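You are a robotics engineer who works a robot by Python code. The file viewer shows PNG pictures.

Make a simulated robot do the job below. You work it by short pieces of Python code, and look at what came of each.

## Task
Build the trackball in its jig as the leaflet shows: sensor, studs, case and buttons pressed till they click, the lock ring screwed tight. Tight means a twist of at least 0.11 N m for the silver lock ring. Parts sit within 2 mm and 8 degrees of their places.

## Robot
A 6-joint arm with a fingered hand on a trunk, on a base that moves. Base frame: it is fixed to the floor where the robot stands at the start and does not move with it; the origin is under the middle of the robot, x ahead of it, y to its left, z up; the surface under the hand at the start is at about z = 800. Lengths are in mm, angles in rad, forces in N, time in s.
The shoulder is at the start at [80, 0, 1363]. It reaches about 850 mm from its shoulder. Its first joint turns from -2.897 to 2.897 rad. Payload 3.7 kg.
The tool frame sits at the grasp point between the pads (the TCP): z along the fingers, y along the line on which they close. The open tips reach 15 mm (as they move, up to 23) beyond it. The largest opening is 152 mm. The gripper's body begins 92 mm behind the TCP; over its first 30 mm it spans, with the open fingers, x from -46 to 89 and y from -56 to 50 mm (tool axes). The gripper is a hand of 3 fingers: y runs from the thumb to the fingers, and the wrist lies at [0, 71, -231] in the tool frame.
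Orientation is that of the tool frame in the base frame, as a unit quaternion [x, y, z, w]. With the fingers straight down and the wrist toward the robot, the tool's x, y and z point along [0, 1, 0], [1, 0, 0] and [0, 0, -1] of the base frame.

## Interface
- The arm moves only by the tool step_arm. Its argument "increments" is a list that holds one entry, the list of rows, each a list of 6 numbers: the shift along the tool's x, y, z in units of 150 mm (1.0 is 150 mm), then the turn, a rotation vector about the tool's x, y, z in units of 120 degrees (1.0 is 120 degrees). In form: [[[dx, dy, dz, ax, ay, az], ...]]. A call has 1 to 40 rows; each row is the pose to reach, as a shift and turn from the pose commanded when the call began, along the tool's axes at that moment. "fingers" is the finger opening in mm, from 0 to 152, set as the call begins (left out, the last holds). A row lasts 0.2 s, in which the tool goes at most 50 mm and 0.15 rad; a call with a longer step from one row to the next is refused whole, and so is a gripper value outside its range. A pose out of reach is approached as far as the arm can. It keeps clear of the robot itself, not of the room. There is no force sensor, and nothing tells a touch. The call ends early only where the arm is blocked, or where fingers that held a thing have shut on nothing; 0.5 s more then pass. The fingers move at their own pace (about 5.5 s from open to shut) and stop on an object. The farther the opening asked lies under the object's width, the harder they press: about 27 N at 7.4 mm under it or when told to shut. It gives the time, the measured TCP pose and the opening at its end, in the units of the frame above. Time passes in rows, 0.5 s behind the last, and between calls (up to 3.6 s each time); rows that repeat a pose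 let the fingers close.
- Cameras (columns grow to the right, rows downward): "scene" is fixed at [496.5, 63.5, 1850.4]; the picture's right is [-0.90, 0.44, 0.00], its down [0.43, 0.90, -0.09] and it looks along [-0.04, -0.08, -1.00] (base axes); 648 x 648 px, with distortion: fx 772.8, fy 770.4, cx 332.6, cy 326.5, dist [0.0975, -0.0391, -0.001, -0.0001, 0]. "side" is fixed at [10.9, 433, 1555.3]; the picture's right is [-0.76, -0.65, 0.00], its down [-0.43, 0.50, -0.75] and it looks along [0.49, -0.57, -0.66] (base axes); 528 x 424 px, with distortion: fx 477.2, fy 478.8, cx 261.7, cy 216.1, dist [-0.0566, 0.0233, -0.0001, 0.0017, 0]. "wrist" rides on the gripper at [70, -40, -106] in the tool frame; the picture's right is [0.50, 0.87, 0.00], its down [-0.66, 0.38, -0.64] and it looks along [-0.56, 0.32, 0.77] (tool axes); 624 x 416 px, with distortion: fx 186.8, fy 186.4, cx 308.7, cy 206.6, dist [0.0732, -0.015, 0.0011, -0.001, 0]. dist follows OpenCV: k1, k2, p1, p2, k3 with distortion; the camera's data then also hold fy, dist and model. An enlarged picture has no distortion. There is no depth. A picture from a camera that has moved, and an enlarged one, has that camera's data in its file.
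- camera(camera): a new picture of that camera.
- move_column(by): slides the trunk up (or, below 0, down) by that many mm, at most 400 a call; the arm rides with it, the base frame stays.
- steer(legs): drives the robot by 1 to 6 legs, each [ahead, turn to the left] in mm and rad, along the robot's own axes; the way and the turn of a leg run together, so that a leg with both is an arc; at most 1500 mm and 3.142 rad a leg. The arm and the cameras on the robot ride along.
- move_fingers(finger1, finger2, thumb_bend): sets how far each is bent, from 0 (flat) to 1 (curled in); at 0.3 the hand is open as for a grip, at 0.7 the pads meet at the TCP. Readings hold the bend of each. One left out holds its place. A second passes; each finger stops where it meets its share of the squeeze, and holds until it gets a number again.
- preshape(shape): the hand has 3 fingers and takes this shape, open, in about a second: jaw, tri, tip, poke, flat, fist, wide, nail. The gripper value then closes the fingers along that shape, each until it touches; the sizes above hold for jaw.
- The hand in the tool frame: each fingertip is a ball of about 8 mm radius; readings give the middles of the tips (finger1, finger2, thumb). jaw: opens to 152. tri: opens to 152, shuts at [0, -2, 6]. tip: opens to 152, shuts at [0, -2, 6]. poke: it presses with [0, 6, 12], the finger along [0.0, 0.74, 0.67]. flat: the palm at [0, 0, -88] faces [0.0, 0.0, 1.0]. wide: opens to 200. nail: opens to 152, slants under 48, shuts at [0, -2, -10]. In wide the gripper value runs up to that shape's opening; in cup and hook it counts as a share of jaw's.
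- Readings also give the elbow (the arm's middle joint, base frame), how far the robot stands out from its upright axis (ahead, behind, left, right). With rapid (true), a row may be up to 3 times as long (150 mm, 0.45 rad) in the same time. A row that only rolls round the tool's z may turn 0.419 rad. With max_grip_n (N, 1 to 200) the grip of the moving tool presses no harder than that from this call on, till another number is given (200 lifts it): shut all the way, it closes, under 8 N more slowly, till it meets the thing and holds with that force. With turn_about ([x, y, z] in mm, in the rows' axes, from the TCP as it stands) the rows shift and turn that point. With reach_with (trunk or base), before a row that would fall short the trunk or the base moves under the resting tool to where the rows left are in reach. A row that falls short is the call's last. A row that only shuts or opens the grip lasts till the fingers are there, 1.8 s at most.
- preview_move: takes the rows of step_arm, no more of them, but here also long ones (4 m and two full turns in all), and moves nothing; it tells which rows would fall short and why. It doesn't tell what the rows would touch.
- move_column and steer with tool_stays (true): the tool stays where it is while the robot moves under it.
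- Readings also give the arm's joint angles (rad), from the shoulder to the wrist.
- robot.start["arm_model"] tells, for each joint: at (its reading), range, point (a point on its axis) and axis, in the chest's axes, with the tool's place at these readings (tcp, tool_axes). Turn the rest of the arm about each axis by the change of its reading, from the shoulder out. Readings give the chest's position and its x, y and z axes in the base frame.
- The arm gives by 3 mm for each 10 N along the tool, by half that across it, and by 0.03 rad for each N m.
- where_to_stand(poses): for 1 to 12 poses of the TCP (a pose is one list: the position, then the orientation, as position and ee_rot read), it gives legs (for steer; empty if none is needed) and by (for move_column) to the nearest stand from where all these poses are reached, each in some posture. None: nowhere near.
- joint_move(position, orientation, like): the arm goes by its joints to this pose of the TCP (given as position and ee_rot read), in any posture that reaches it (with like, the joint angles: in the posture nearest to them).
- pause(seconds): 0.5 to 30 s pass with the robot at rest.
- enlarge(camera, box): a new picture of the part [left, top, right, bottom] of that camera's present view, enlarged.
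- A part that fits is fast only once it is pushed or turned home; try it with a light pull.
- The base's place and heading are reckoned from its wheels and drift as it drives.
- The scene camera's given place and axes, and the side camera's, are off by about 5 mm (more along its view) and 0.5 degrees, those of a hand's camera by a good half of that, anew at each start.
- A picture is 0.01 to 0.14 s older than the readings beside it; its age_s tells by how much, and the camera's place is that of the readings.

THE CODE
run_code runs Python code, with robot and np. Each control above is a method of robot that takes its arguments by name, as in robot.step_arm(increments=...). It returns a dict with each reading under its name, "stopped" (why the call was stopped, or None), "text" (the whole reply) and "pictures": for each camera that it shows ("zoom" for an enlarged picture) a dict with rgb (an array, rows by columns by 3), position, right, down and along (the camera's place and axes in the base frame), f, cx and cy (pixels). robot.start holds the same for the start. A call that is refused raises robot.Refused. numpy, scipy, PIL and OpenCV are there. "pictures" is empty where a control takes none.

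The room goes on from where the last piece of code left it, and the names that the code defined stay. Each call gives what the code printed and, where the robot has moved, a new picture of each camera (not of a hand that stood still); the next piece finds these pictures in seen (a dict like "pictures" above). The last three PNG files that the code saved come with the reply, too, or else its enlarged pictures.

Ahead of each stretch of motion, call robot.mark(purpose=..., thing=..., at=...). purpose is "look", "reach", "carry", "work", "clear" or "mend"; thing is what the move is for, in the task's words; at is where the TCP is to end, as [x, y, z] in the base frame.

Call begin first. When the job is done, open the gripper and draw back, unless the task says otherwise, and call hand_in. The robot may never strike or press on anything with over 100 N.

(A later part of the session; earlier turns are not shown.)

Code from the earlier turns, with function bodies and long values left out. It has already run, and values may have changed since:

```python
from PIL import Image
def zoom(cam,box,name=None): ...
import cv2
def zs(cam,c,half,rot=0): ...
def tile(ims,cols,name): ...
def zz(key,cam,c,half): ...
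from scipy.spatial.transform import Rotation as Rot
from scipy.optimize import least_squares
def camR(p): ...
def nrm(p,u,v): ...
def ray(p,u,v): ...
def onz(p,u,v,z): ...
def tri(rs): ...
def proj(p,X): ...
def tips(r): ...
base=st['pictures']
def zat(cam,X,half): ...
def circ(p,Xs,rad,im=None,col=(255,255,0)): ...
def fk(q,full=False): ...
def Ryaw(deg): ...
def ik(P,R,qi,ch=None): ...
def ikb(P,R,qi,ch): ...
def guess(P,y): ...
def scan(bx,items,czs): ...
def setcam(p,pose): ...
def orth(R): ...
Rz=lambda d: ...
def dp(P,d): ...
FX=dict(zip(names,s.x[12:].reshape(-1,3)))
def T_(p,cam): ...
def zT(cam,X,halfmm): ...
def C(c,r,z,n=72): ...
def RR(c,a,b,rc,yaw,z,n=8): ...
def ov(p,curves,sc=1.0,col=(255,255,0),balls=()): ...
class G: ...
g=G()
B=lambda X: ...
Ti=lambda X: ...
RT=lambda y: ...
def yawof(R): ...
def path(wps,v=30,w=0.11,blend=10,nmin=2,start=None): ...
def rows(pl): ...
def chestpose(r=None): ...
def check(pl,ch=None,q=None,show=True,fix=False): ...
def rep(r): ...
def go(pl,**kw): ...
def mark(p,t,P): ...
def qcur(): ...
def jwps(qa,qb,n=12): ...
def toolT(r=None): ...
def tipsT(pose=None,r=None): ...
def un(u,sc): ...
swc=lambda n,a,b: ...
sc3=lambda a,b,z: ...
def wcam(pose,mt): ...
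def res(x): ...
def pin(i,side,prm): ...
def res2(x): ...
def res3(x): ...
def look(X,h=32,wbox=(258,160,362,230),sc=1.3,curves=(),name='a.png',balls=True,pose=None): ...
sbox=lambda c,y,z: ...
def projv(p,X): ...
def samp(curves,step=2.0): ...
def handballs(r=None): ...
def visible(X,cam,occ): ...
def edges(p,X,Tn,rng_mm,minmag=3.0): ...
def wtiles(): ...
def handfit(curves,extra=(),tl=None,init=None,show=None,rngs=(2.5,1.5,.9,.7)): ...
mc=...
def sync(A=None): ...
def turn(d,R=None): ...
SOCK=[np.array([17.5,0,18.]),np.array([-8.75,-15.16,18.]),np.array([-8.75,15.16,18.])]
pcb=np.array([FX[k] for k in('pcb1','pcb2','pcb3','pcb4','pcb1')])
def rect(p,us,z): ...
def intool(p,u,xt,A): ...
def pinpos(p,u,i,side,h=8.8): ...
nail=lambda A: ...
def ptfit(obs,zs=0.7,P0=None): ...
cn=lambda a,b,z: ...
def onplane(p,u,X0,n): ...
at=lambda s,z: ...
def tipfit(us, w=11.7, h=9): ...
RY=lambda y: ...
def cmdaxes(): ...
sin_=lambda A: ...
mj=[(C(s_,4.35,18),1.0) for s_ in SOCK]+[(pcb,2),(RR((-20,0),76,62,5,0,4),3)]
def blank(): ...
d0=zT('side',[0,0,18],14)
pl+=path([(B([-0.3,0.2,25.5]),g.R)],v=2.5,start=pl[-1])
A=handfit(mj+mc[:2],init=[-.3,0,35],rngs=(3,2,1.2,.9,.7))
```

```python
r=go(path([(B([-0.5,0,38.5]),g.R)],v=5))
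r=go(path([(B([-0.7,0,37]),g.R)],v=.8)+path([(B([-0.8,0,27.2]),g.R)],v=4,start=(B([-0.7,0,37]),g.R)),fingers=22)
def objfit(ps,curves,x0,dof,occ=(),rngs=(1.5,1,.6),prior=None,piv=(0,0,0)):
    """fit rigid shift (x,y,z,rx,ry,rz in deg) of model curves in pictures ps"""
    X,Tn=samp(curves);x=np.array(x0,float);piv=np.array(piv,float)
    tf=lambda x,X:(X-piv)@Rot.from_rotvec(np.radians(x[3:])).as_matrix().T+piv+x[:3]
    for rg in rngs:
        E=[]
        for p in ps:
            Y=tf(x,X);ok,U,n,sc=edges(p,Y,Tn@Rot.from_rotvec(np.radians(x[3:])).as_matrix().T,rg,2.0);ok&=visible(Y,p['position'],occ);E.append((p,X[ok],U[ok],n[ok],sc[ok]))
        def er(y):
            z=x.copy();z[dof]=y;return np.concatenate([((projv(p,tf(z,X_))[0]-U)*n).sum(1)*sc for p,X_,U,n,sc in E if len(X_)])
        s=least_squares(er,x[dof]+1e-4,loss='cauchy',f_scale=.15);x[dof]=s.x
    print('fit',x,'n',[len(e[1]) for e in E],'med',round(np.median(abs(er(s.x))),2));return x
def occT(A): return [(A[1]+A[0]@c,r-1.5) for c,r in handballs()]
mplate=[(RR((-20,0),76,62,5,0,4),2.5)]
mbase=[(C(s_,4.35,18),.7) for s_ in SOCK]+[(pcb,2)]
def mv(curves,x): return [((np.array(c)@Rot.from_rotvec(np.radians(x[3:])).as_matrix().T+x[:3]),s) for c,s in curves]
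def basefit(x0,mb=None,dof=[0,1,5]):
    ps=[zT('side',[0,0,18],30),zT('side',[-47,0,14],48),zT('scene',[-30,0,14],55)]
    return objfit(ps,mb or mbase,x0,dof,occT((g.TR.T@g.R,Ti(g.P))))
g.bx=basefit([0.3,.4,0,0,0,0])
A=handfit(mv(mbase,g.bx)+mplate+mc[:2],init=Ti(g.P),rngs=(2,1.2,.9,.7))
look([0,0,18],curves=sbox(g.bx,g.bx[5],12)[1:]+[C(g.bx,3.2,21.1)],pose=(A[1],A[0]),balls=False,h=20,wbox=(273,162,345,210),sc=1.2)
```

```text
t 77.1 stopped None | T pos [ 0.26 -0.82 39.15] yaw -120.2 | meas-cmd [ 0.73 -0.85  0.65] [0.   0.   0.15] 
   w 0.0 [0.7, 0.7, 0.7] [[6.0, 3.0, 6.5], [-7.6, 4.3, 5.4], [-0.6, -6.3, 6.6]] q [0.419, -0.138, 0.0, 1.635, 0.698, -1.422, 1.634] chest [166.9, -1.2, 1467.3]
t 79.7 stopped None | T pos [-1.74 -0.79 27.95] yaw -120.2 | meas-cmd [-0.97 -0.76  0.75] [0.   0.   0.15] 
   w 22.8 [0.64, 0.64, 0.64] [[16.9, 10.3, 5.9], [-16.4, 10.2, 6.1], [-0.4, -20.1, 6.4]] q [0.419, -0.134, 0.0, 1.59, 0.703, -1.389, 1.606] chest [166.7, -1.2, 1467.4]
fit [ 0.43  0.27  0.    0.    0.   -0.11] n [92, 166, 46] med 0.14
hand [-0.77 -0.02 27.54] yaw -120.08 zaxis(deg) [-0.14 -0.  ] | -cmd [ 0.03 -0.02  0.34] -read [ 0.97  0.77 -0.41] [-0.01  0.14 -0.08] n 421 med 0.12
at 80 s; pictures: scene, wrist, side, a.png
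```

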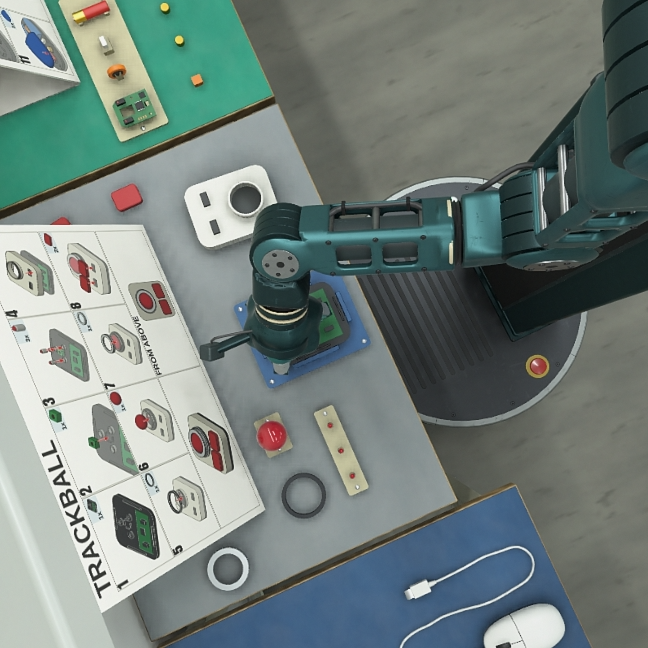

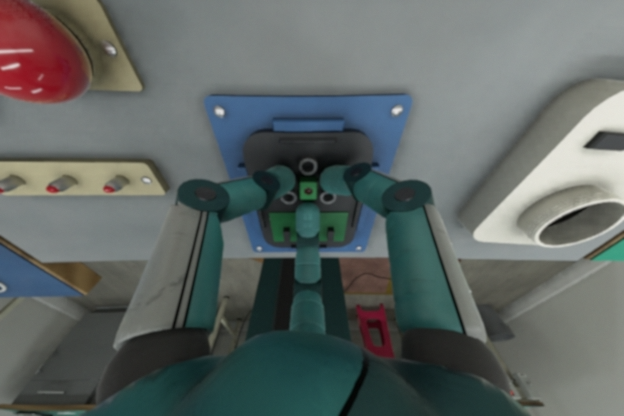

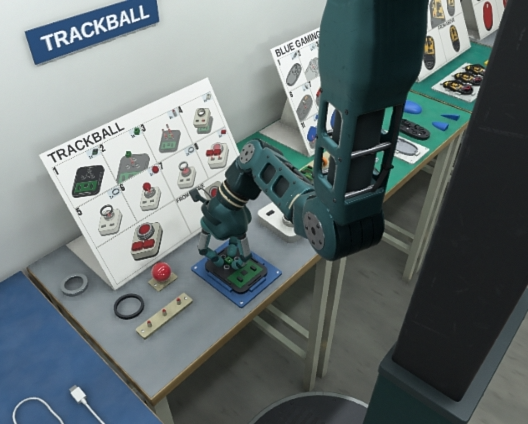

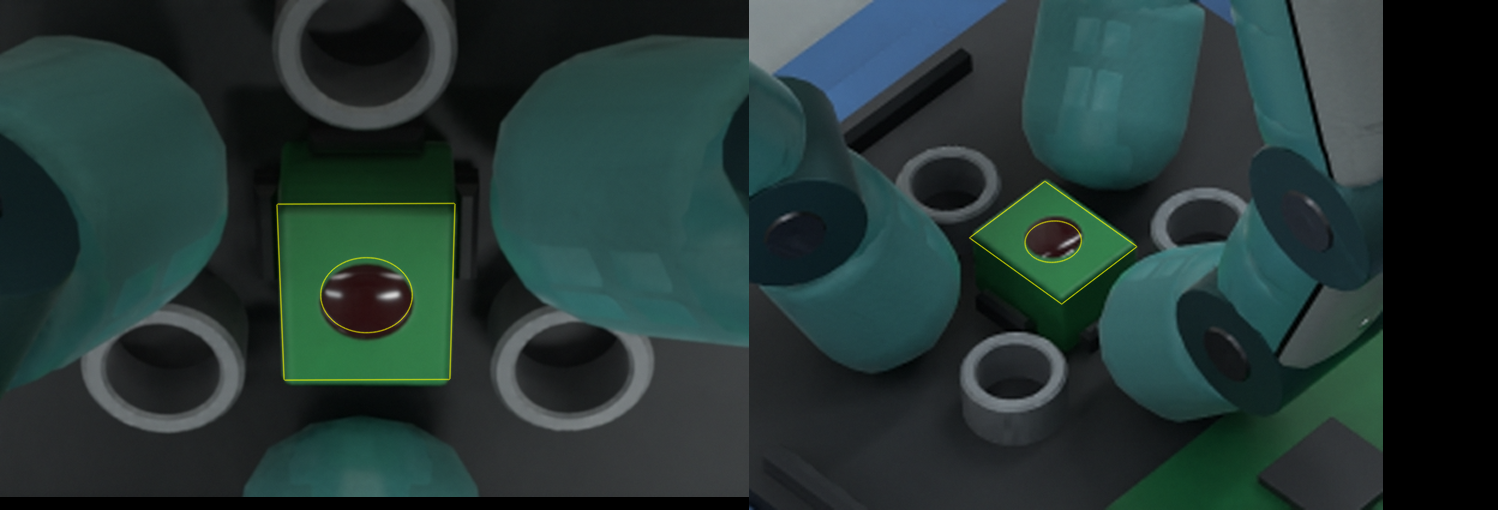

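```python
g.R0_=g.R.copy()
p0=np.array([-0.4,-0.4,27.2])
r=go([(B(p0),g.R)]*5,fingers=0,max_grip_n=6)
da=zT('side',[0,0,18],34)
r=go(path([(B(p0+[0,0,2.8]),g.R)],v=1.5))
db=zT('side',[0,0,18],34)
cur=[C(g.bx,3.2,21.6)]+[c[0] for c in mv(mbase,g.bx)]
tile([ov(da,cur,1.3),ov(db,cur,1.3)],2,'a.png')
```

```text
t 81.8 stopped None | T pos [-2.04 -0.7  27.85] yaw -120.2 | meas-cmd [-1.65 -0.24  0.65] [0.   0.   0.15] 
   w 9.2 [0.66, 0.68, 0.68] [[12.9, 8.2, 5.7], [-10.8, 5.9, 5.9], [-0.5, -12.5, 6.1]] q [0.419, -0.134, 0.0, 1.59, 0.703, -1.389, 1.606] chest [167.3, -0.6, 1467.2]
t 83.1 stopped None | T pos [-1.18 -2.27 28.85] yaw -120.2 | meas-cmd [-0.85 -1.84 -1.15] [0.   0.   0.15] 
   w 9.1 [0.66, 0.68, 0.68] [[12.5, 8.3, 7.6], [-10.8, 5.9, 5.9], [0.1, -13.4, 7.1]] q [0.419, -0.136, 0.0, 1.597, 0.703, -1.395, 1.609] chest [167.8, -0.7, 1467.2]
at 83 s; pictures: scene, wrist, side, a.png
```

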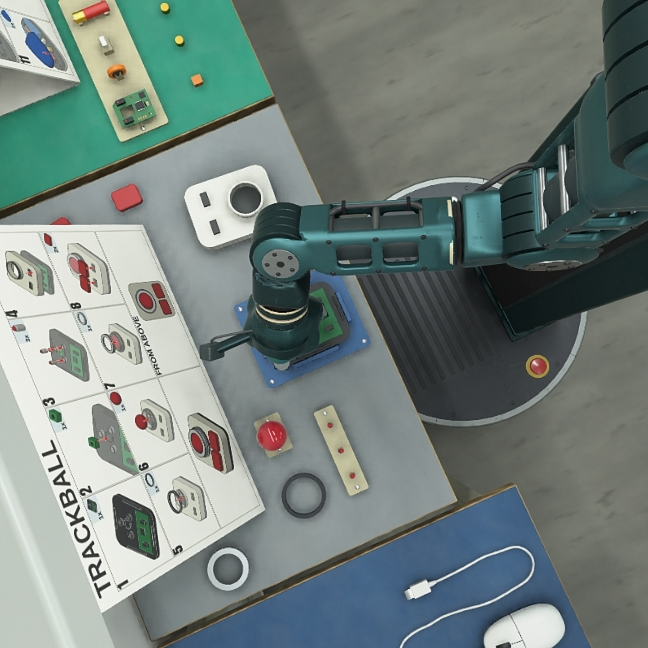

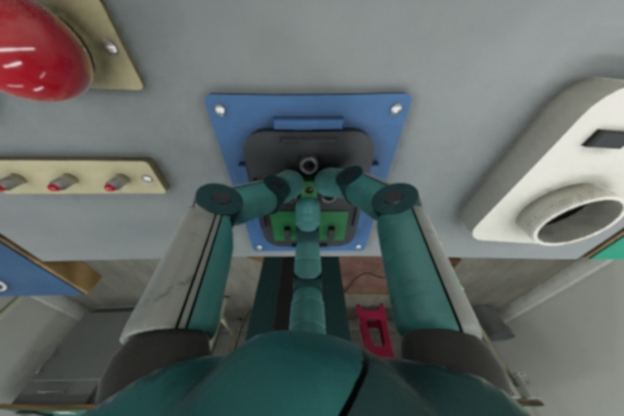

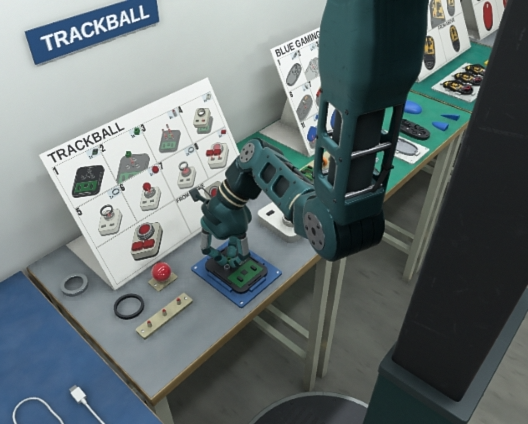

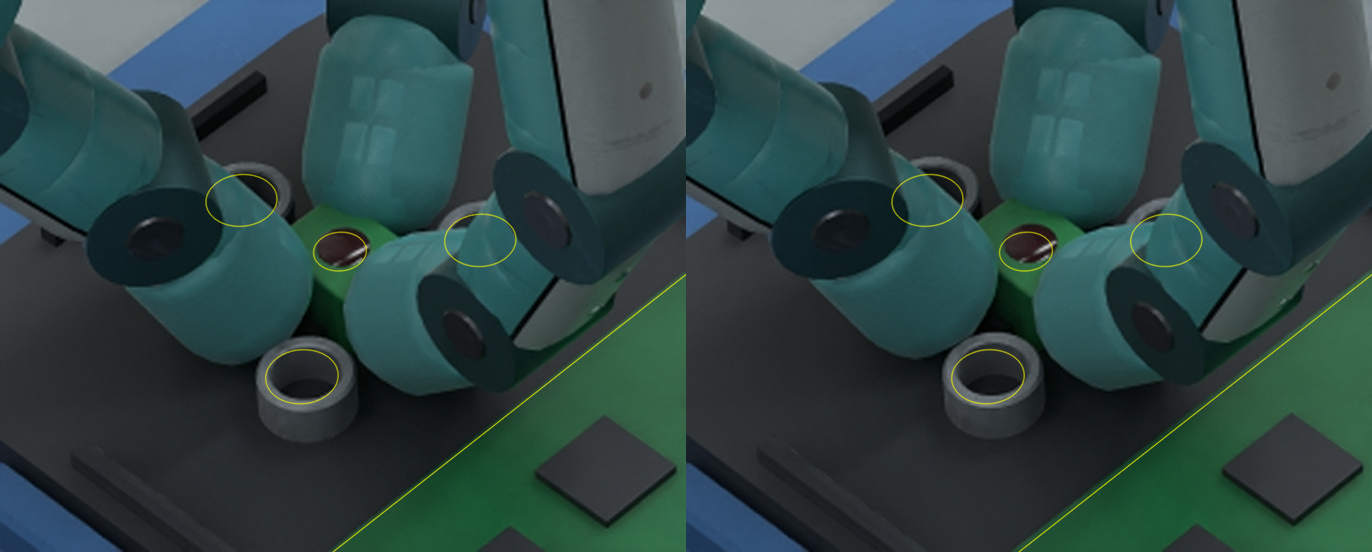

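```python
for y in(-60,-180):
    print(y);check([(B(s_*[1,1,0]+[0,0,z]),RT(y)) for s_ in SOCK for z in(33,54)]+[(B([0,yy,40]),RT(y)) for yy in(70,139,211)],q=guess([340,-41],y))
ST=[FX[k]*[1,1,0] for k in('st1','st2','st3')]
mark('clear','sensor',B(p0+[0,0,18]))
r=go([(B(p0+[0,0,0.3]),g.R)])
mark('reach','stud',B(ST[0]+[0,0,21]))
pl=[(g.P,g.R)]+path([(B(p0+[0,0,22]),g.R),(B(ST[0]+[0,0,48]),RT(-80)),(B(ST[0]+[0,0,32]),RT(-80))],v=26,blend=5)
t=robot.preview_move(increments=rows(pl))['text'];assert t.startswith('every'),t
r=go(pl,fingers=21)
mrack=[(RR((-0.07,175.1),12,60,3,0,6),1.5),(RR((75.2,120.1),17.5,26.5,3,0,4),2)]
A=handfit(mrack[:1]+mplate+[(C(FX['bring'],23.9,6),4)],init=Ti(g.P),rngs=(5,3,2,1.2,.9,.7),show='b.png')
stud=lambda c,z0:[C(c,4,z0+z,36) for z in(0,6,16)]
look(ST[0]+[0,0,15],curves=stud(ST[0],0)[1:],pose=(A[1],A[0]),balls=False,h=24,wbox=(273,158,345,206),sc=1.2)
```

```text
-60
[17.5  0.  33. ] -60 tilt 0.0 [ 0.31  0.12  1.33  0.5  -1.94  0.83] 0.0 0.07
[17.5  0.  54. ] -60 tilt 0.0 [ 0.31  0.1   1.43  0.52 -2.02  0.88] 0.0 -0.01
[ -8.75 -15.16  33.  ] -60 tilt 0.0 [ 0.38  0.05  1.41  0.47 -1.99  0.77] 0.0 0.02
[ -8.75 -15.16  54.  ] -60 tilt 0.0 [ 0.38  0.04  1.5   0.49 -2.06  0.82] 0.0 -0.06
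[-8.75 15.16 33.  ] -60 tilt 0.0 [ 0.29  0.03  1.44  0.51 -1.95  0.87] 0.0 0.06
[-8.75 15.16 54.  ] -60 tilt 0.0 [ 0.29  0.01  1.54  0.53 -2.02  0.91] 0.0 -0.01
[-0. 70. 40.] -60 tilt 0.0 [ 0.1   0.02  1.47  0.59 -1.87  1.05] 0.0 0.13
[ -0. 139.  40.] -60 tilt 0.0 [-0.13  0.03  1.46  0.66 -1.74  1.24] 0.0 0.27
[  0. 211.  40.] -60 tilt 0.0 [-0.35  0.09  1.39  0.69 -1.59  1.4 ] 0.0 0.42
-180
[17.5  0.  33. ] -180 tilt 0.0 [ 0.17 -0.23  1.7   0.13 -0.78  2.94] 0.0 0.06
[17.5  0.  54. ] -180 tilt 0.0 [ 0.17 -0.24  1.79  0.12 -0.85  2.96] 0.0 0.05
[ -8.75 -15.16  33.  ] -180 tilt 0.0 [ 0.27 -0.3   1.75  0.22 -0.78  2.8 ] 0.0 0.2
[ -8.75 -15.16  54.  ] -180 tilt 0.0 [ 0.27 -0.31  1.84  0.2  -0.86  2.82] 0.0 0.18
[-8.75 15.16 33.  ] -180 tilt 0.0 [ 0.11 -0.31  1.76  0.07 -0.75  3.03] 0.0 -0.02
[-8.75 15.16 54.  ] -180 tilt 0.0 [ 0.11 -0.32  1.85  0.07 -0.83  3.03] 0.0 -0.03
[-0. 70. 40.] -180 tilt 0.0 [-0.17 -0.28  1.76 -0.18 -0.8   3.43] 0.0 -0.43
[ -0. 139.  40.] -180 tilt 0.0 [-0.48 -0.21  1.7  -0.41 -0.91  3.81] 0.0 -0.81
[  0. 211.  40.] -180 tilt 0.0 [-0.72 -0.08  1.59 -0.54 -1.02  4.07] 0.0 -1.07
t 83.8 stopped None | T pos [-2.32 -1.31 27.15] yaw -120.2 | meas-cmd [-1.95 -0.84 -0.35] [0.   0.   0.15] 
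   w 9.3 [0.66, 0.68, 0.68] [[12.5, 8.3, 7.6], [-10.8, 5.9, 5.9], [0.0, -12.7, 5.3]] q [0.419, -0.136, 0.0, 1.592, 0.703, -1.389, 1.606] chest [167.6, -0.6, 1467.3]
t 87.3 stopped None | T pos [ -1.63 138.21  31.95] yaw -79.99 | meas-cmd [-1.55 -0.73 -0.05] [ 0.02 -0.23  0.01] 
   w 20.4 [0.64, 0.65, 0.65] [[16.7, 10.7, 5.9], [-15.1, 8.8, 6.4], [0.0, -18.6, 5.8]] q [-0.108, -0.045, 0.0, 1.513, 0.698, -1.513, 1.48] chest [167.6, -0.8, 1467.2]
hand [ -3.19 139.12  31.87] yaw -79.83 zaxis(deg) [0.11 0.1 ] | -cmd [-3.08  0.13 -0.13] -read [-1.56  0.91 -0.08] [ 0.07  0.12 -0.04] n 145 med 0.07
at 87 s; pictures: scene, wrist, side, b.png, a.png
```

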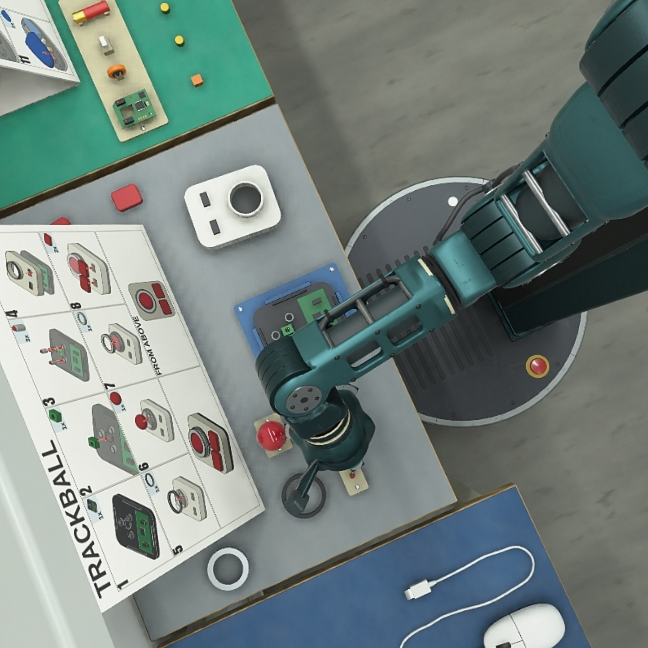

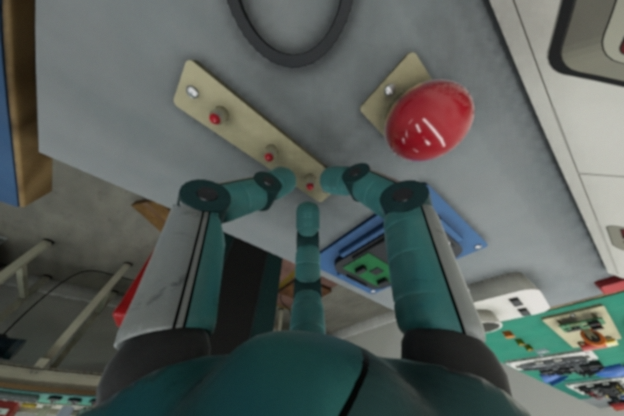

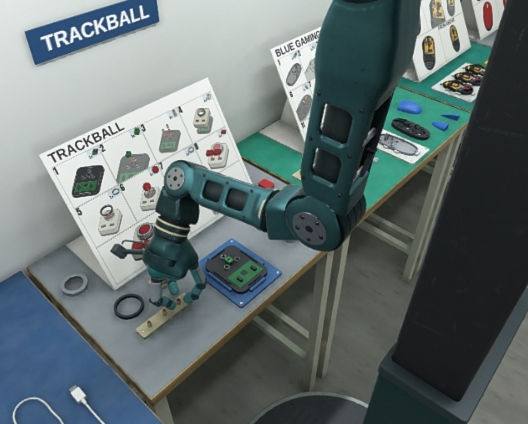

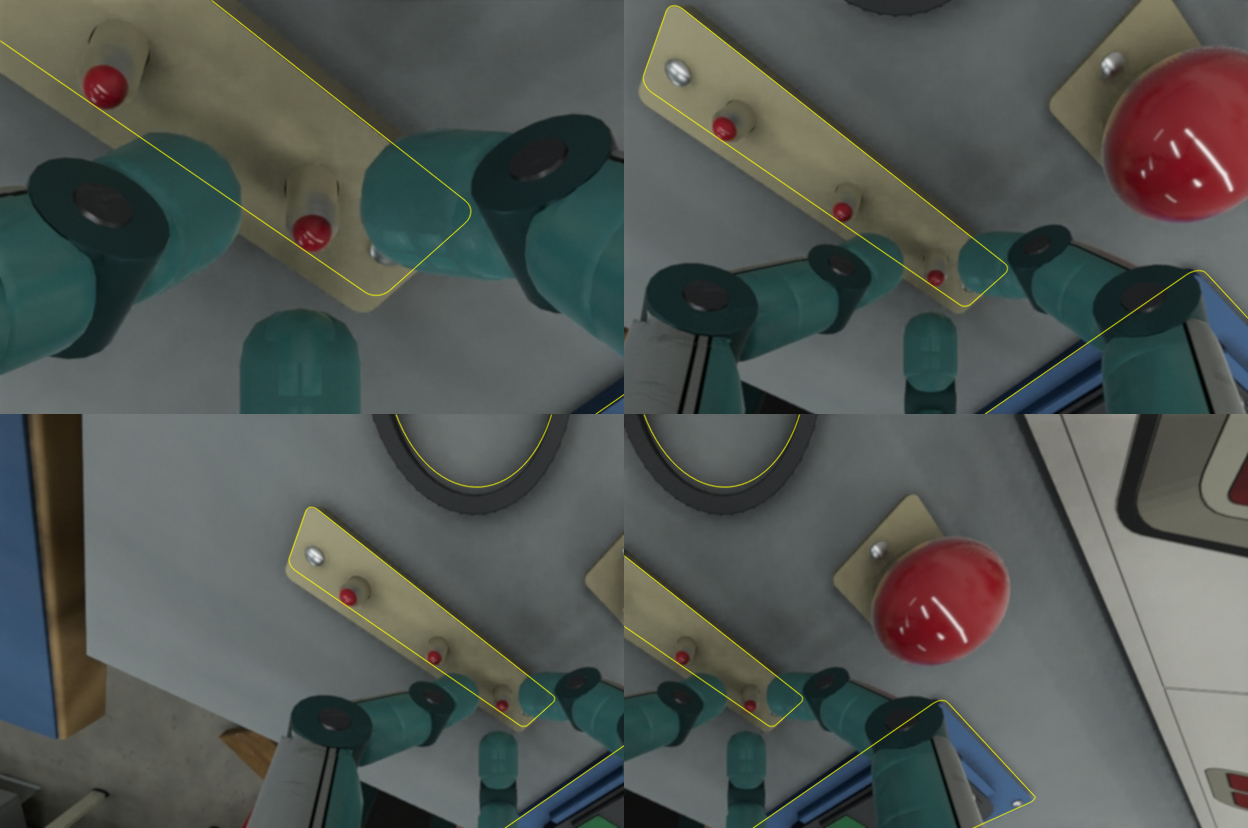

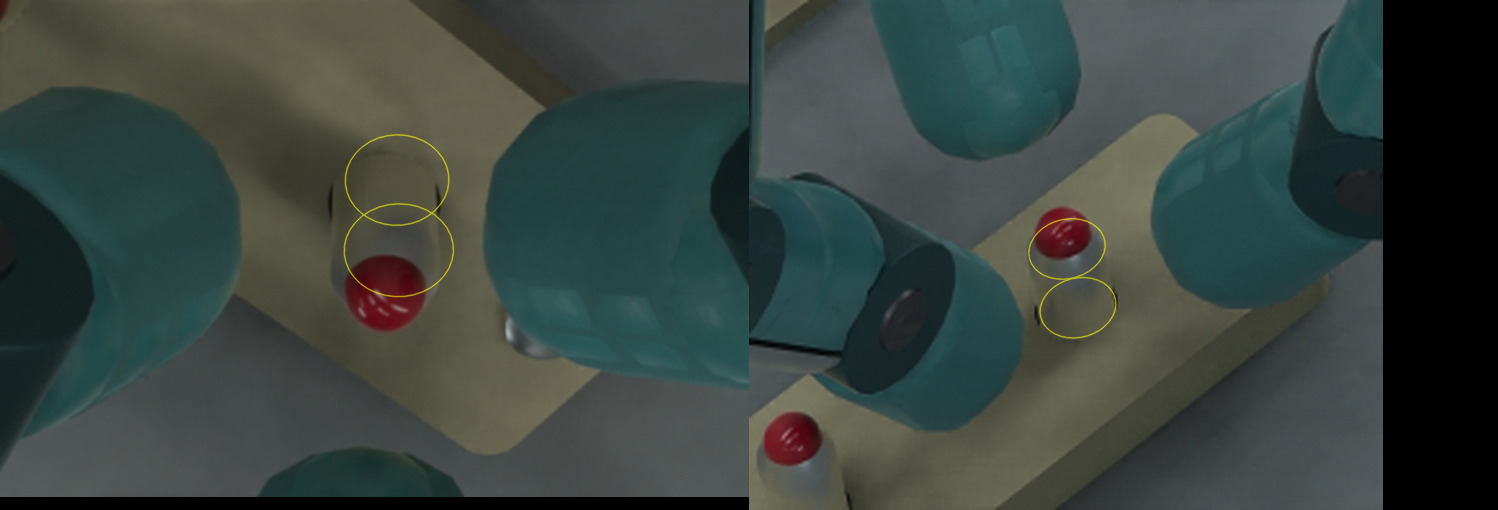

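```python
def redball(p,u0):
    a=p['rgb'].astype(np.float32);m=((a[...,0]-a[...,1])/(a.sum(2)+30)>0.10).astype(np.uint8)
    m=cv2.morphologyEx(m,cv2.MORPH_CLOSE,np.ones((5,5),np.uint8))
    cs=[c[:,0].astype(float) for c in cv2.findContours(m,cv2.RETR_EXTERNAL,cv2.CHAIN_APPROX_NONE)[0] if len(c)>25]
    c=min(cs,key=lambda c:np.linalg.norm(c.mean(0)-u0))
    d=np.c_[(c-[p['cx'],p['cy']])/p['f'],np.ones(len(c))];d/=np.linalg.norm(d,axis=1)[:,None]
    v=np.linalg.lstsq(d,np.ones(len(d)),rcond=None)[0];return v[:2]/v[2]*p['f']+[p['cx'],p['cy']]
def wz(X,hmm,A):
    p=setcam(base['wrist'],wcam(A,g.mt));u,d=proj(p,X);h=max(hmm*p['f']/d,20)
    b=[max(0,int(u[0]-1.5*h)),max(0,int(u[1]-h)),min(624,int(u[0]+1.5*h)),min(416,int(u[1]+h))]
    return setcam(zoom('wrist',b),wcam(A,g.mt))
def ballfit(balls):
    A0=(g.TR.T@g.R,Ti(g.P));o=[]
    for X,r in balls:
        p=wz(X,r*1.7+8,A0);o.append((p,X,redball(p,proj(p,X)[0])))
    return ptfit(o,zs=1.5,P0=Ti(g.P))
A=ballfit([(FX[k],3) for k in('st1','st2','st3')]+[(FX['ball'],20)])
mrack=[(RR((-0.07,175.1),13,60,3,0,6),1.5)]
mring=[(C(FX['bring'],23.9,6),4)]
A=handfit(mrack+mplate,init=A[1],rngs=(1.2,.9,.7))
blank()
```

```text
hand [ -1.14 139.62  31.31] -cmd [-1.03  0.63 -0.69] res [ 0.06  0.13  0.05  0.1  -0.   -0.08 -0.11 -0.16]
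hand [ -0.15 139.13  31.79] yaw -80.04 zaxis(deg) [0.08 0.06] | -cmd [-0.04  0.14 -0.21] -read [ 1.48  0.93 -0.15] [ 0.04  0.15 -0.25] n 103 med 0.09
at 87 s; pictures: a.png
```

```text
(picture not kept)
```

```python
Ae=A;Ab=ballfit([(FX[k],3) for k in('st1','st2','st3')]+[(FX['ball'],20)])
w=zoom('wrist',[252,140,342,204])
tile([ov(setcam(w,wcam(a,g.mt)),[mrack[0][0]]+[C(s_,4.2,6) for s_ in ST],1.2,balls=[(FX[k],2.9) for k in('st1','st2')]) for a in(Ae,Ab)],2,'a.png')
```

```text
hand [ -1.14 139.62  31.3 ] -cmd [-1.03  0.62 -0.7 ] res [ 0.06  0.13  0.05  0.1  -0.01 -0.08 -0.11 -0.16]
at 87 s; pictures: a.png
```

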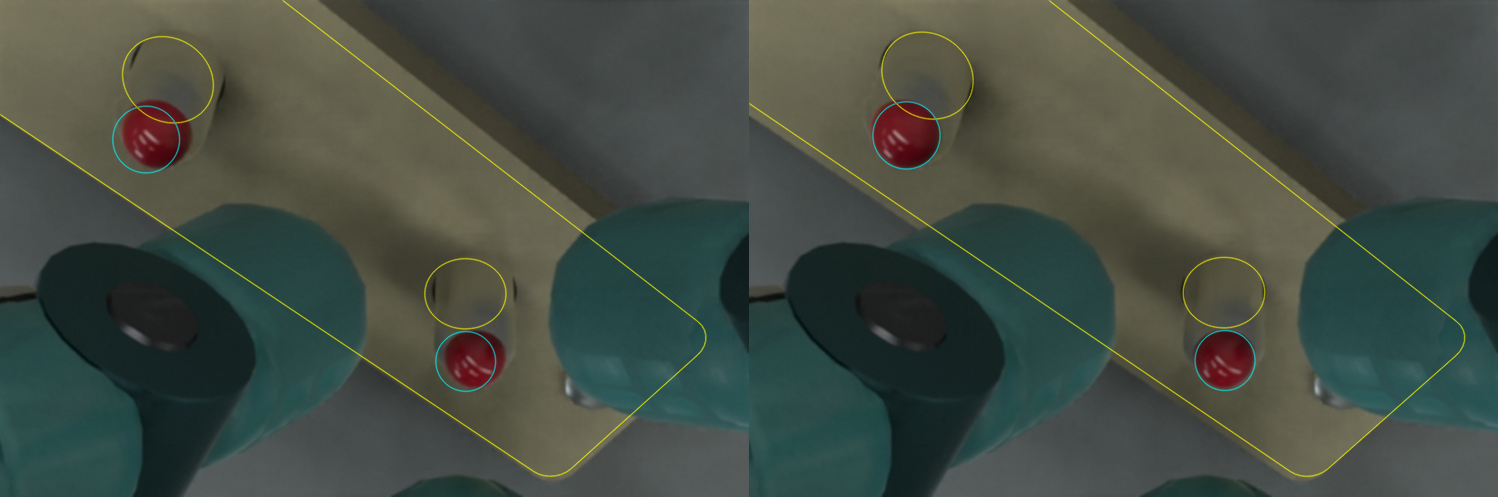

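```python
mrack=[(RR((-0.07,175.1),14,60.2,3,0,6),1.5)]
sync(Ab);GC=Ryaw(-120).T@[0,0.55,0]
def over(X,z,y): return B(np.array([X[0],X[1],z])-Ryaw(y)@GC)
pl=path([(over(ST[0],27,-80),g.R),(over(ST[0],21.0,-80),g.R)],v=5,blend=1)
r=go(pl)
A=ballfit([(FX[k],3) for k in('st1','st2','st3')]+[(FX['ball'],20)])
e=B(A[1])-g.P;print(e)
r=go([(g.P-e*0.7,g.R)]*4,fingers=0,max_grip_n=10)
A=handfit(mrack+mplate,init=Ti(g.P+e),rngs=(1.5,.9,.7))
look(ST[0]+[0,0,15],curves=stud(ST[0],0)[1:2],pose=(A[1],A[0]),balls=False,h=20,wbox=(278,168,340,209),sc=1.2)
```

```text
t 88.3 stopped None | T pos [ -1.62 137.57  21.65] yaw -79.99 | meas-cmd [-1.9  -0.93  0.65] [ 0.01 -0.11  0.01] 
   w 20.4 [0.64, 0.65, 0.65] [[16.7, 10.7, 5.9], [-15.1, 8.8, 6.4], [0.0, -18.6, 5.8]] q [-0.101, -0.031, 0.0, 1.463, 0.7, -1.489, 1.45] chest [169.3, -0.9, 1467.4]
hand [  1.21 137.85  21.84] -cmd [ 0.96 -0.72  0.84] res [ 0.05  0.11  0.07  0.12 -0.04 -0.1  -0.08 -0.13]
[ 0.94 -0.76  0.84]
t 89.7 stopped None | T pos [ -2.02 137.55  20.85] yaw -79.99 | meas-cmd [-1.64 -1.46  0.44] [-0.01  0.11  0.01] 
   w 4.5 [0.67, 0.71, 0.71] [[12.9, 7.8, 5.2], [-5.8, 4.2, 4.7], [-0.1, -6.0, 5.6]] q [-0.103, -0.035, 0.0, 1.461, 0.7, -1.485, 1.45] chest [169.1, -0.6, 1467.4]
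hand [ -0.73 138.49  21.  ] yaw -79.75 zaxis(deg) [-0.09 -0.23] | -cmd [-0.3  -0.59  0.59] -read [1.29 0.93 0.16] [-0.21 -0.02  0.04] n 175 med 0.09
at 90 s; pictures: scene, wrist, side, a.png
```

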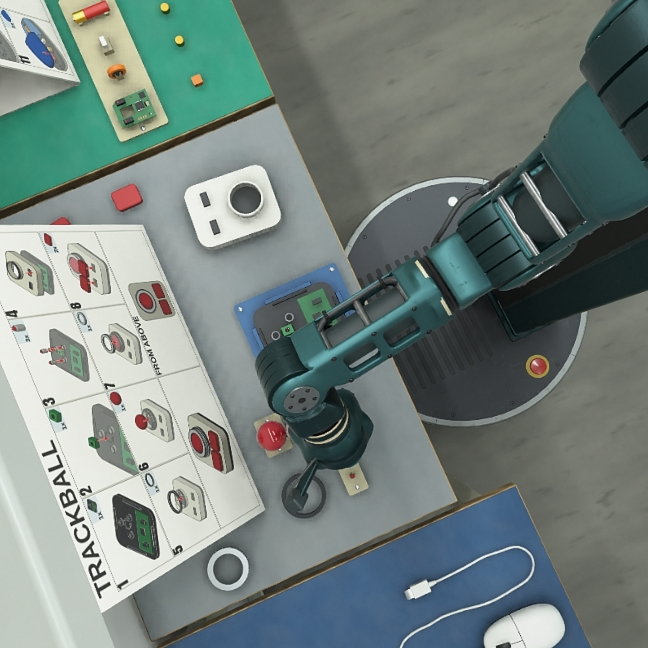

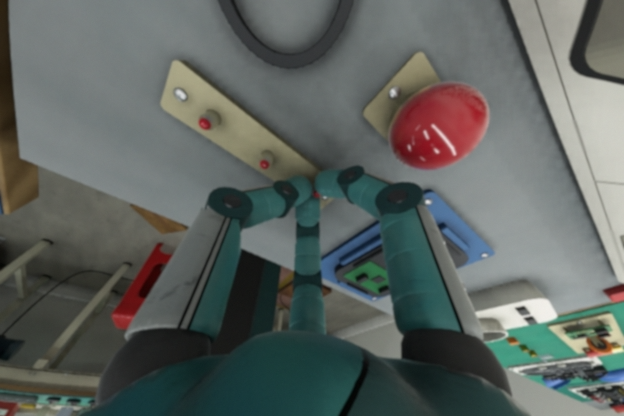

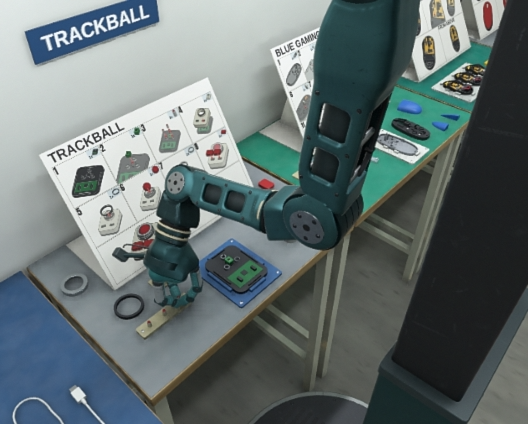

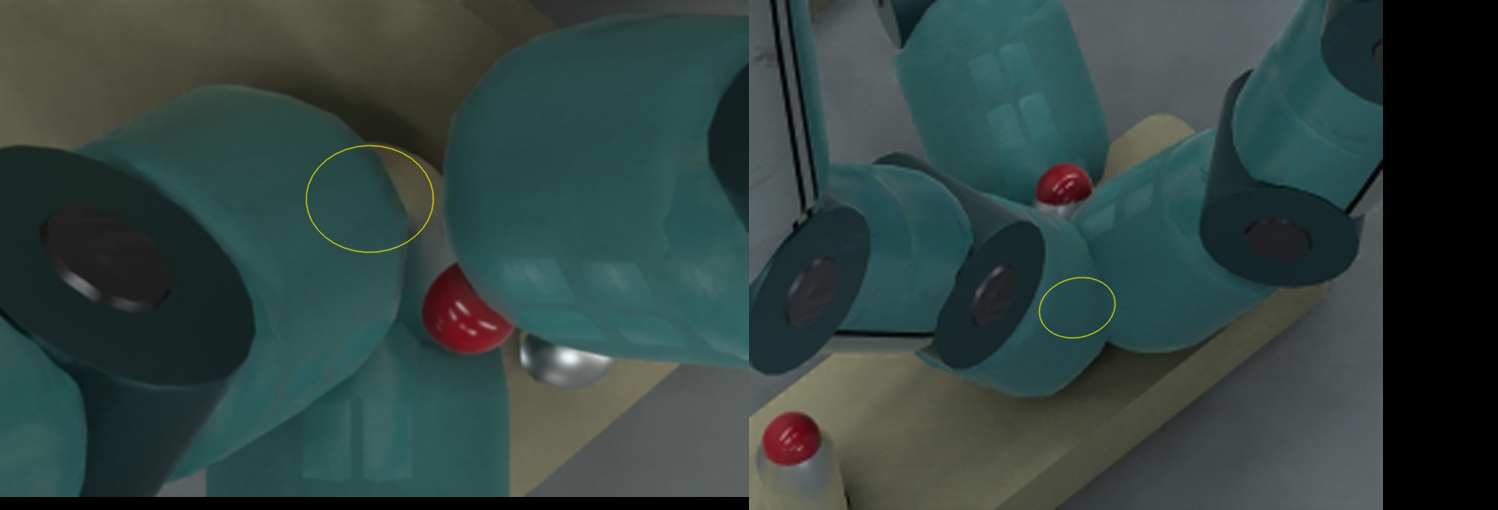

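```python
print(tri([ray(g.w,*un((468,308),1.2)),ray(g.d,*un((1064-749,190),1.2))]))
mark('mend','stud',g.P)
r=go([(g.P,g.R)]*2,fingers=20,max_grip_n=200)
look(ST[0]+[0,0,15],curves=stud(ST[0],0)[1:2],pose=(A[1],A[0]),balls=False,h=20,wbox=(278,168,340,209),sc=1.2)
```

```text
(array([  4.19, 135.19,  18.64]), [np.float64(0.046427469778159806), np.float64(0.046427469778155546)])
t 91.1 stopped None | T pos [ -2.38 136.44  20.35] yaw -79.88 | meas-cmd [-2.04 -2.56 -0.06] [0.   0.   0.12] 
   w 20.6 [0.63, 0.65, 0.65] [[18.2, 10.9, 6.0], [-15.6, 9.5, 6.7], [0.6, -18.2, 6.2]] q [-0.103, -0.033, 0.0, 1.463, 0.7, -1.485, 1.449] chest [169.1, -1.0, 1467.4]
at 91 s; pictures: scene, wrist, side, a.png
```

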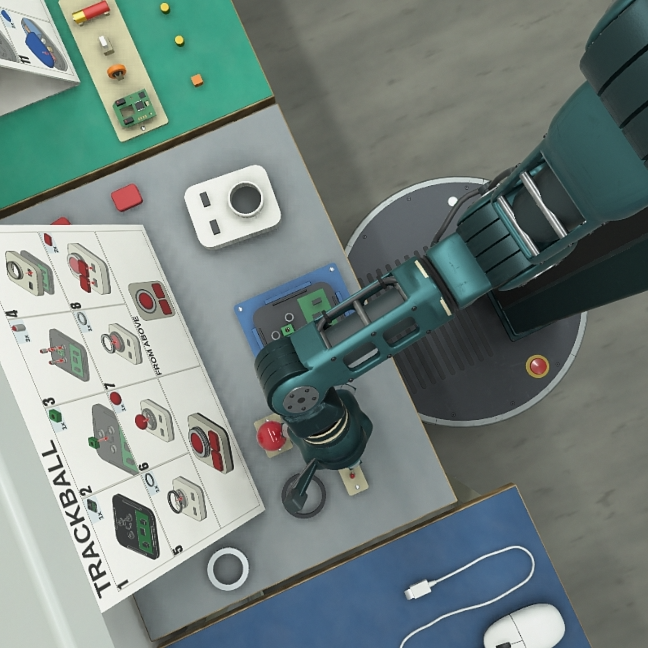

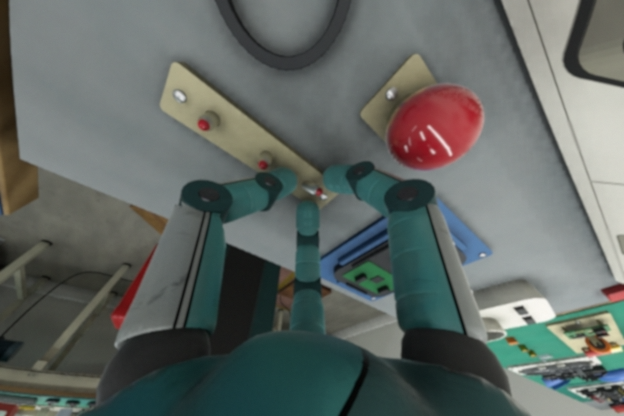

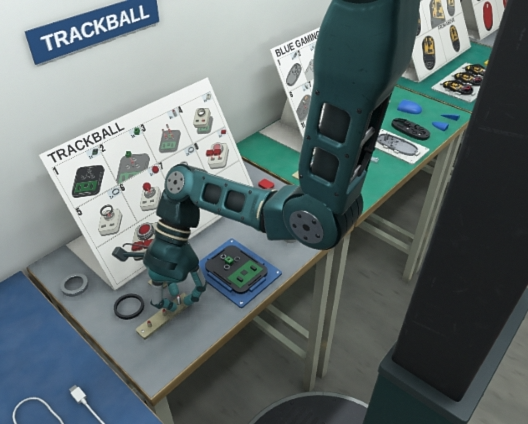

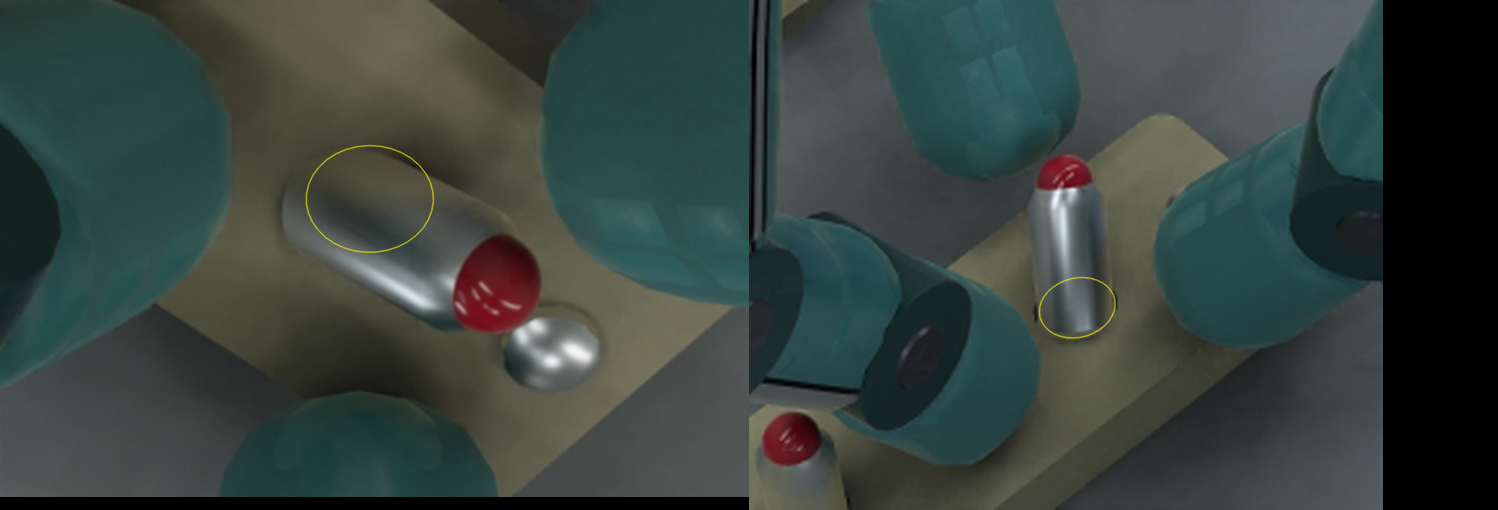

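```python
A=handfit(mrack+mplate,init=A[1],rngs=(2,1.5,.9,.7))
g.w=setcam(g.w,wcam(A,g.mt))
Xb,e=tri([ray(g.w,*un((495,287),1.2)),ray(g.d,*un((1064-749,182),1.2))]);print(Xb,e)
Xf,e=tri([ray(g.w,*un((282,217),1.2)),ray(g.d,*un((1077-749,333),1.2))]);print(Xf,e)
def studcurves(Xb,u,L=15.4):
    u=u/np.linalg.norm(u);a=np.cross(u,[0.01,1,0.02]);a/=np.linalg.norm(a);b=np.cross(u,a);t=np.linspace(0,2*np.pi,40)[:,None]
    return [Xb-u*s+4*(a*np.cos(t)+b*np.sin(t)) for s in(2.4,L)]
def axisfrom(lines):
    ns=[np.cross(ray(p,*a)[1],ray(p,*b)[1]) for p,a,b in lines];u=np.cross(*ns);u/=np.linalg.norm(u);return u*np.sign(u[2])
u=axisfrom([(g.w,un((290,243),1.2),un((435,328),1.2)),(g.d,un((1064-749,182),1.2),un((1075-749,310),1.2))]);print(u,np.degrees(np.arccos(u[2])),np.degrees(np.arctan2(u[1],u[0])))
print('foot',Xb-15.4*u);print(tipsT((A[1],A[0])))
cur=studcurves(Xb,u)+[C(ST[0],4.25,6)]
tile([ov(g.w,cur,1.2,balls=[(Xb,3)]),ov(g.d,cur,1.2,balls=[(Xb,3)])],2,'a.png')
```

```text
hand [  0.56 138.2   21.57] yaw -79.73 zaxis(deg) [-0.03 -0.24] | -cmd [ 0.99 -0.88  1.16] -read [2.94 1.76 1.22] [-0.24  0.03 -0.06] n 165 med 0.09
[  6.39 133.55  16.75] [np.float64(0.16151759114012446), np.float64(0.16151759114020003)]
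[ -3.33 141.83   6.74] [np.float64(0.30674909216739915), np.float64(0.3067490921674218)]
[ 0.48 -0.41  0.77] 39.2167233484901 -40.502212293211045
foot [ -1.02 139.87   4.81]
[[ 20.41 130.69  15.59]
 [-13.1  126.04  14.93]
 [ -2.1  156.19  15.3 ]]
at 91 s; pictures: a.png
```

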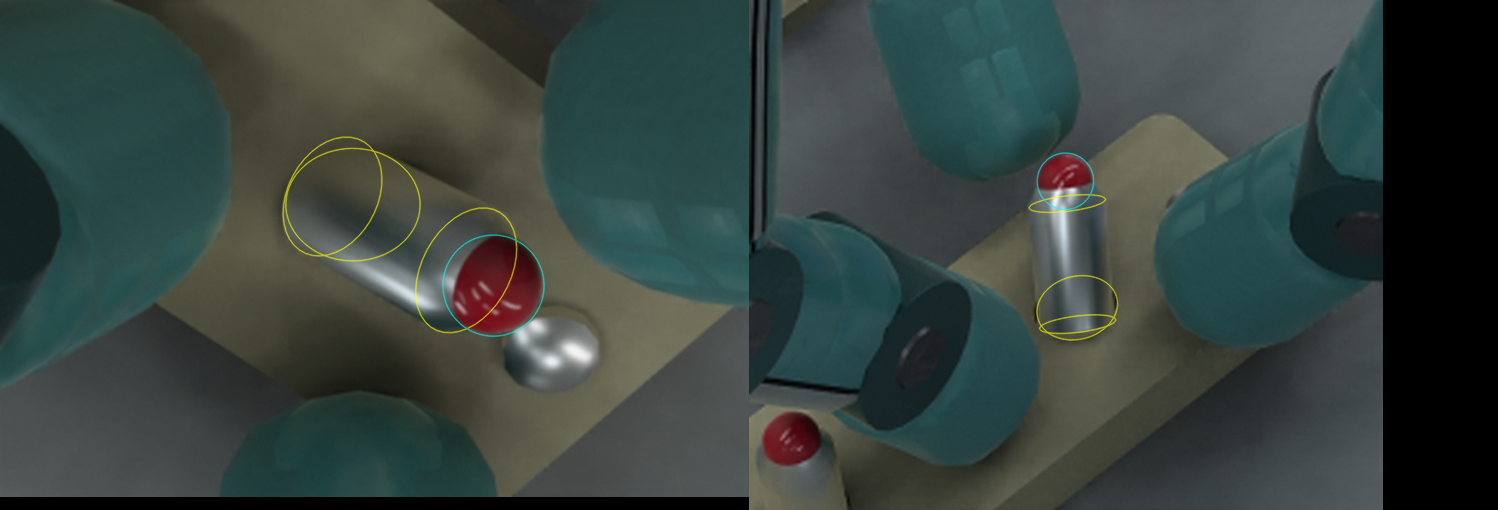

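```python
g.To=g.To-g.TR@np.array([0.5,-0.7,0.8])
r=go(path([(over(ST[0],22,-101),RT(-101))],w=0.1))
r=go([(g.P,g.R)]*3,fingers=12,max_grip_n=5)
A=handfit(mrack+mplate,init=Ti(g.P),rngs=(2,1.5,.9,.7))
look(ST[0]+[0,0,15],curves=stud(ST[0],0)[1:2],pose=(A[1],A[0]),balls=False,h=20,wbox=(278,168,340,209),sc=1.2)
```

```text
t 92.6 stopped None | T pos [ -0.05 137.81  21.55] yaw -100.87 | meas-cmd [-0.15 -0.66 -0.45] [-0.23  0.03  0.13] 
   w 20.3 [0.65, 0.65, 0.65] [[16.1, 8.9, 6.3], [-15.6, 9.5, 6.7], [-0.6, -19.0, 6.3]] q [-0.12, -0.105, 0.0, 1.538, 0.689, -1.243, 1.749] chest [169.2, -1.0, 1467.4]
t 94.3 stopped None | T pos [ -0.06 137.91  21.65] yaw -100.87 | meas-cmd [-0.15 -0.56 -0.35] [-0.24 -0.09  0.13] 
   w 15.0 [0.69, 0.69, 0.67] [[11.1, 6.7, 5.0], [-10.5, 6.0, 4.1], [0.2, -10.5, 3.5]] q [-0.12, -0.106, 0.0, 1.538, 0.689, -1.243, 1.747] chest [169.1, -1.0, 1467.4]
hand [  1.1  138.18  21.58] yaw -100.57 zaxis(deg) [-0.01 -0.03] | -cmd [ 1.03 -0.29 -0.42] -read [ 1.16  0.27 -0.07] [0.21 0.11 0.1 ] n 203 med 0.07
at 94 s; pictures: scene, wrist, side, a.png
```

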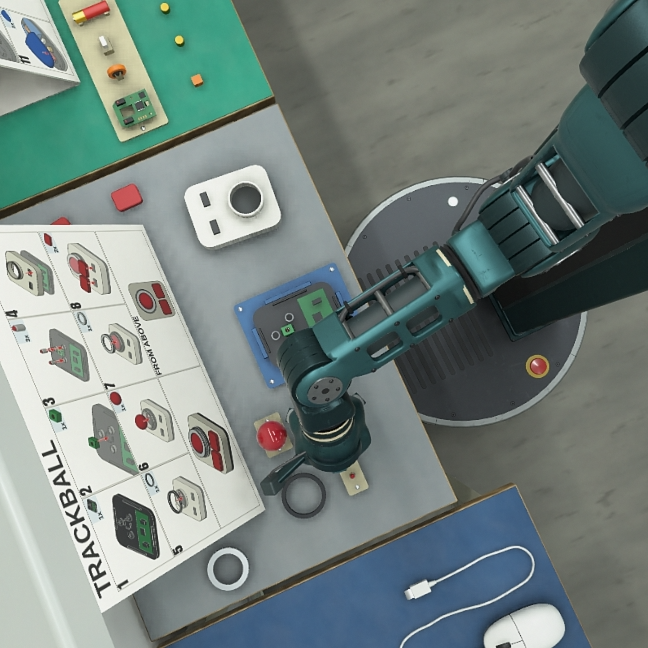

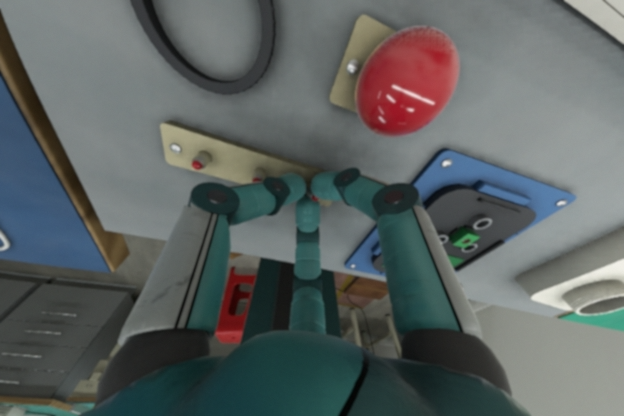

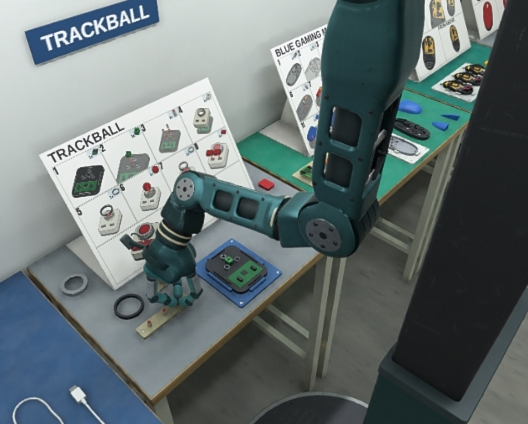

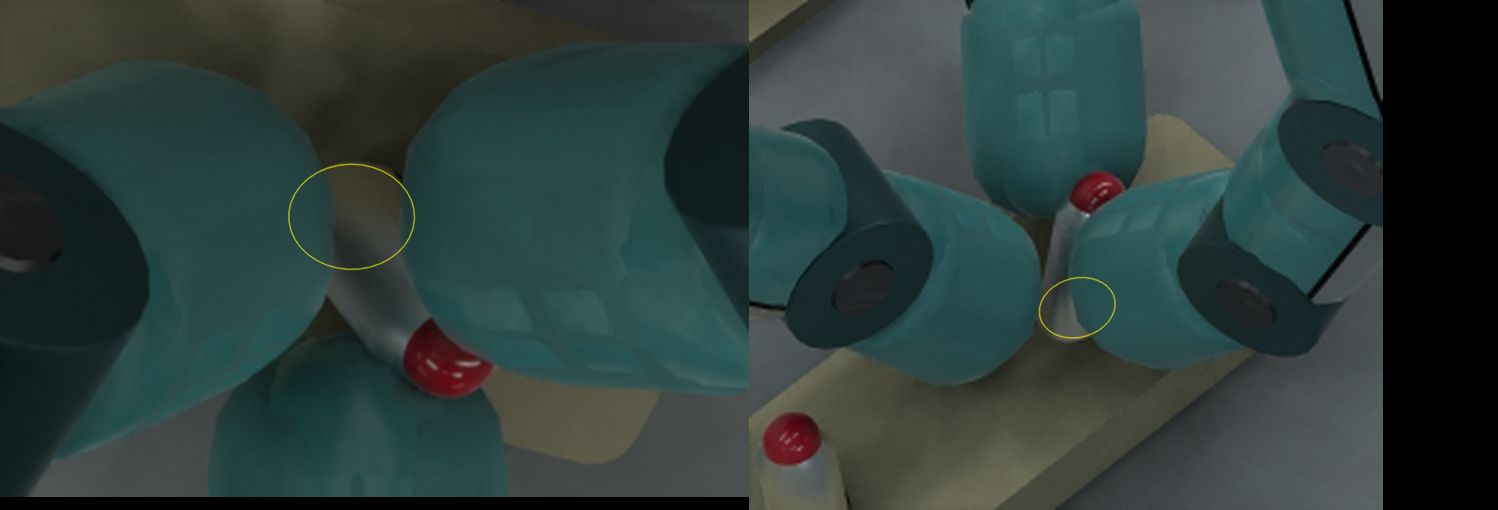

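```python
Xb,e=tri([ray(g.w,*un((448,355),1.2)),ray(g.d,*un((1097-749,199),1.2))]);print(Xb,e,Xb-ST[0])
print(tipsT((A[1],A[0]))-ST[0]);print(g.last['text']);blank()
```

```text
[  0.66 133.37  18.73] [np.float64(0.2976270898630401), np.float64(0.29762708986310193)] [ 0.77 -5.62 18.73]
[[ 10.89  -9.44  16.58]
 [-10.21  -4.79  17.48]
 [  3.33   9.47  18.08]]
time: 94.3
position: [515.8, 97.8, 822.5]
ee_rot: [0.994, -0.113, 0.001, 0.002]
width: 15.0
shape: jaw
bend: [0.69, 0.69, 0.67]
fingertips: [[11.1, 6.7, 5.0], [-10.5, 6.0, 4.1], [0.2, -10.5, 3.5]]
joint angles: [-0.12, -0.106, 0.0, 1.538, 0.689, -1.243, 1.747]
elbow: [246.6, -0.0, 1124.5]
joints allow a turn about the tool's z of: [0.873, -1.571]
trunk travel left (down, up): [-828.0, 12.0]
robot x, y, heading: [167.7, -1.1, -0.008]
stands out: [451.0, 268.0, 304.0, 304.0]
chest position: [169.1, -1.0, 1467.4]
chest axes: [[1.0, -0.0028, 0.0], [0.0028, 1.0, 0.0], [0.0, 0.0, 1.0]]
at 94 s; pictures: a.png
```

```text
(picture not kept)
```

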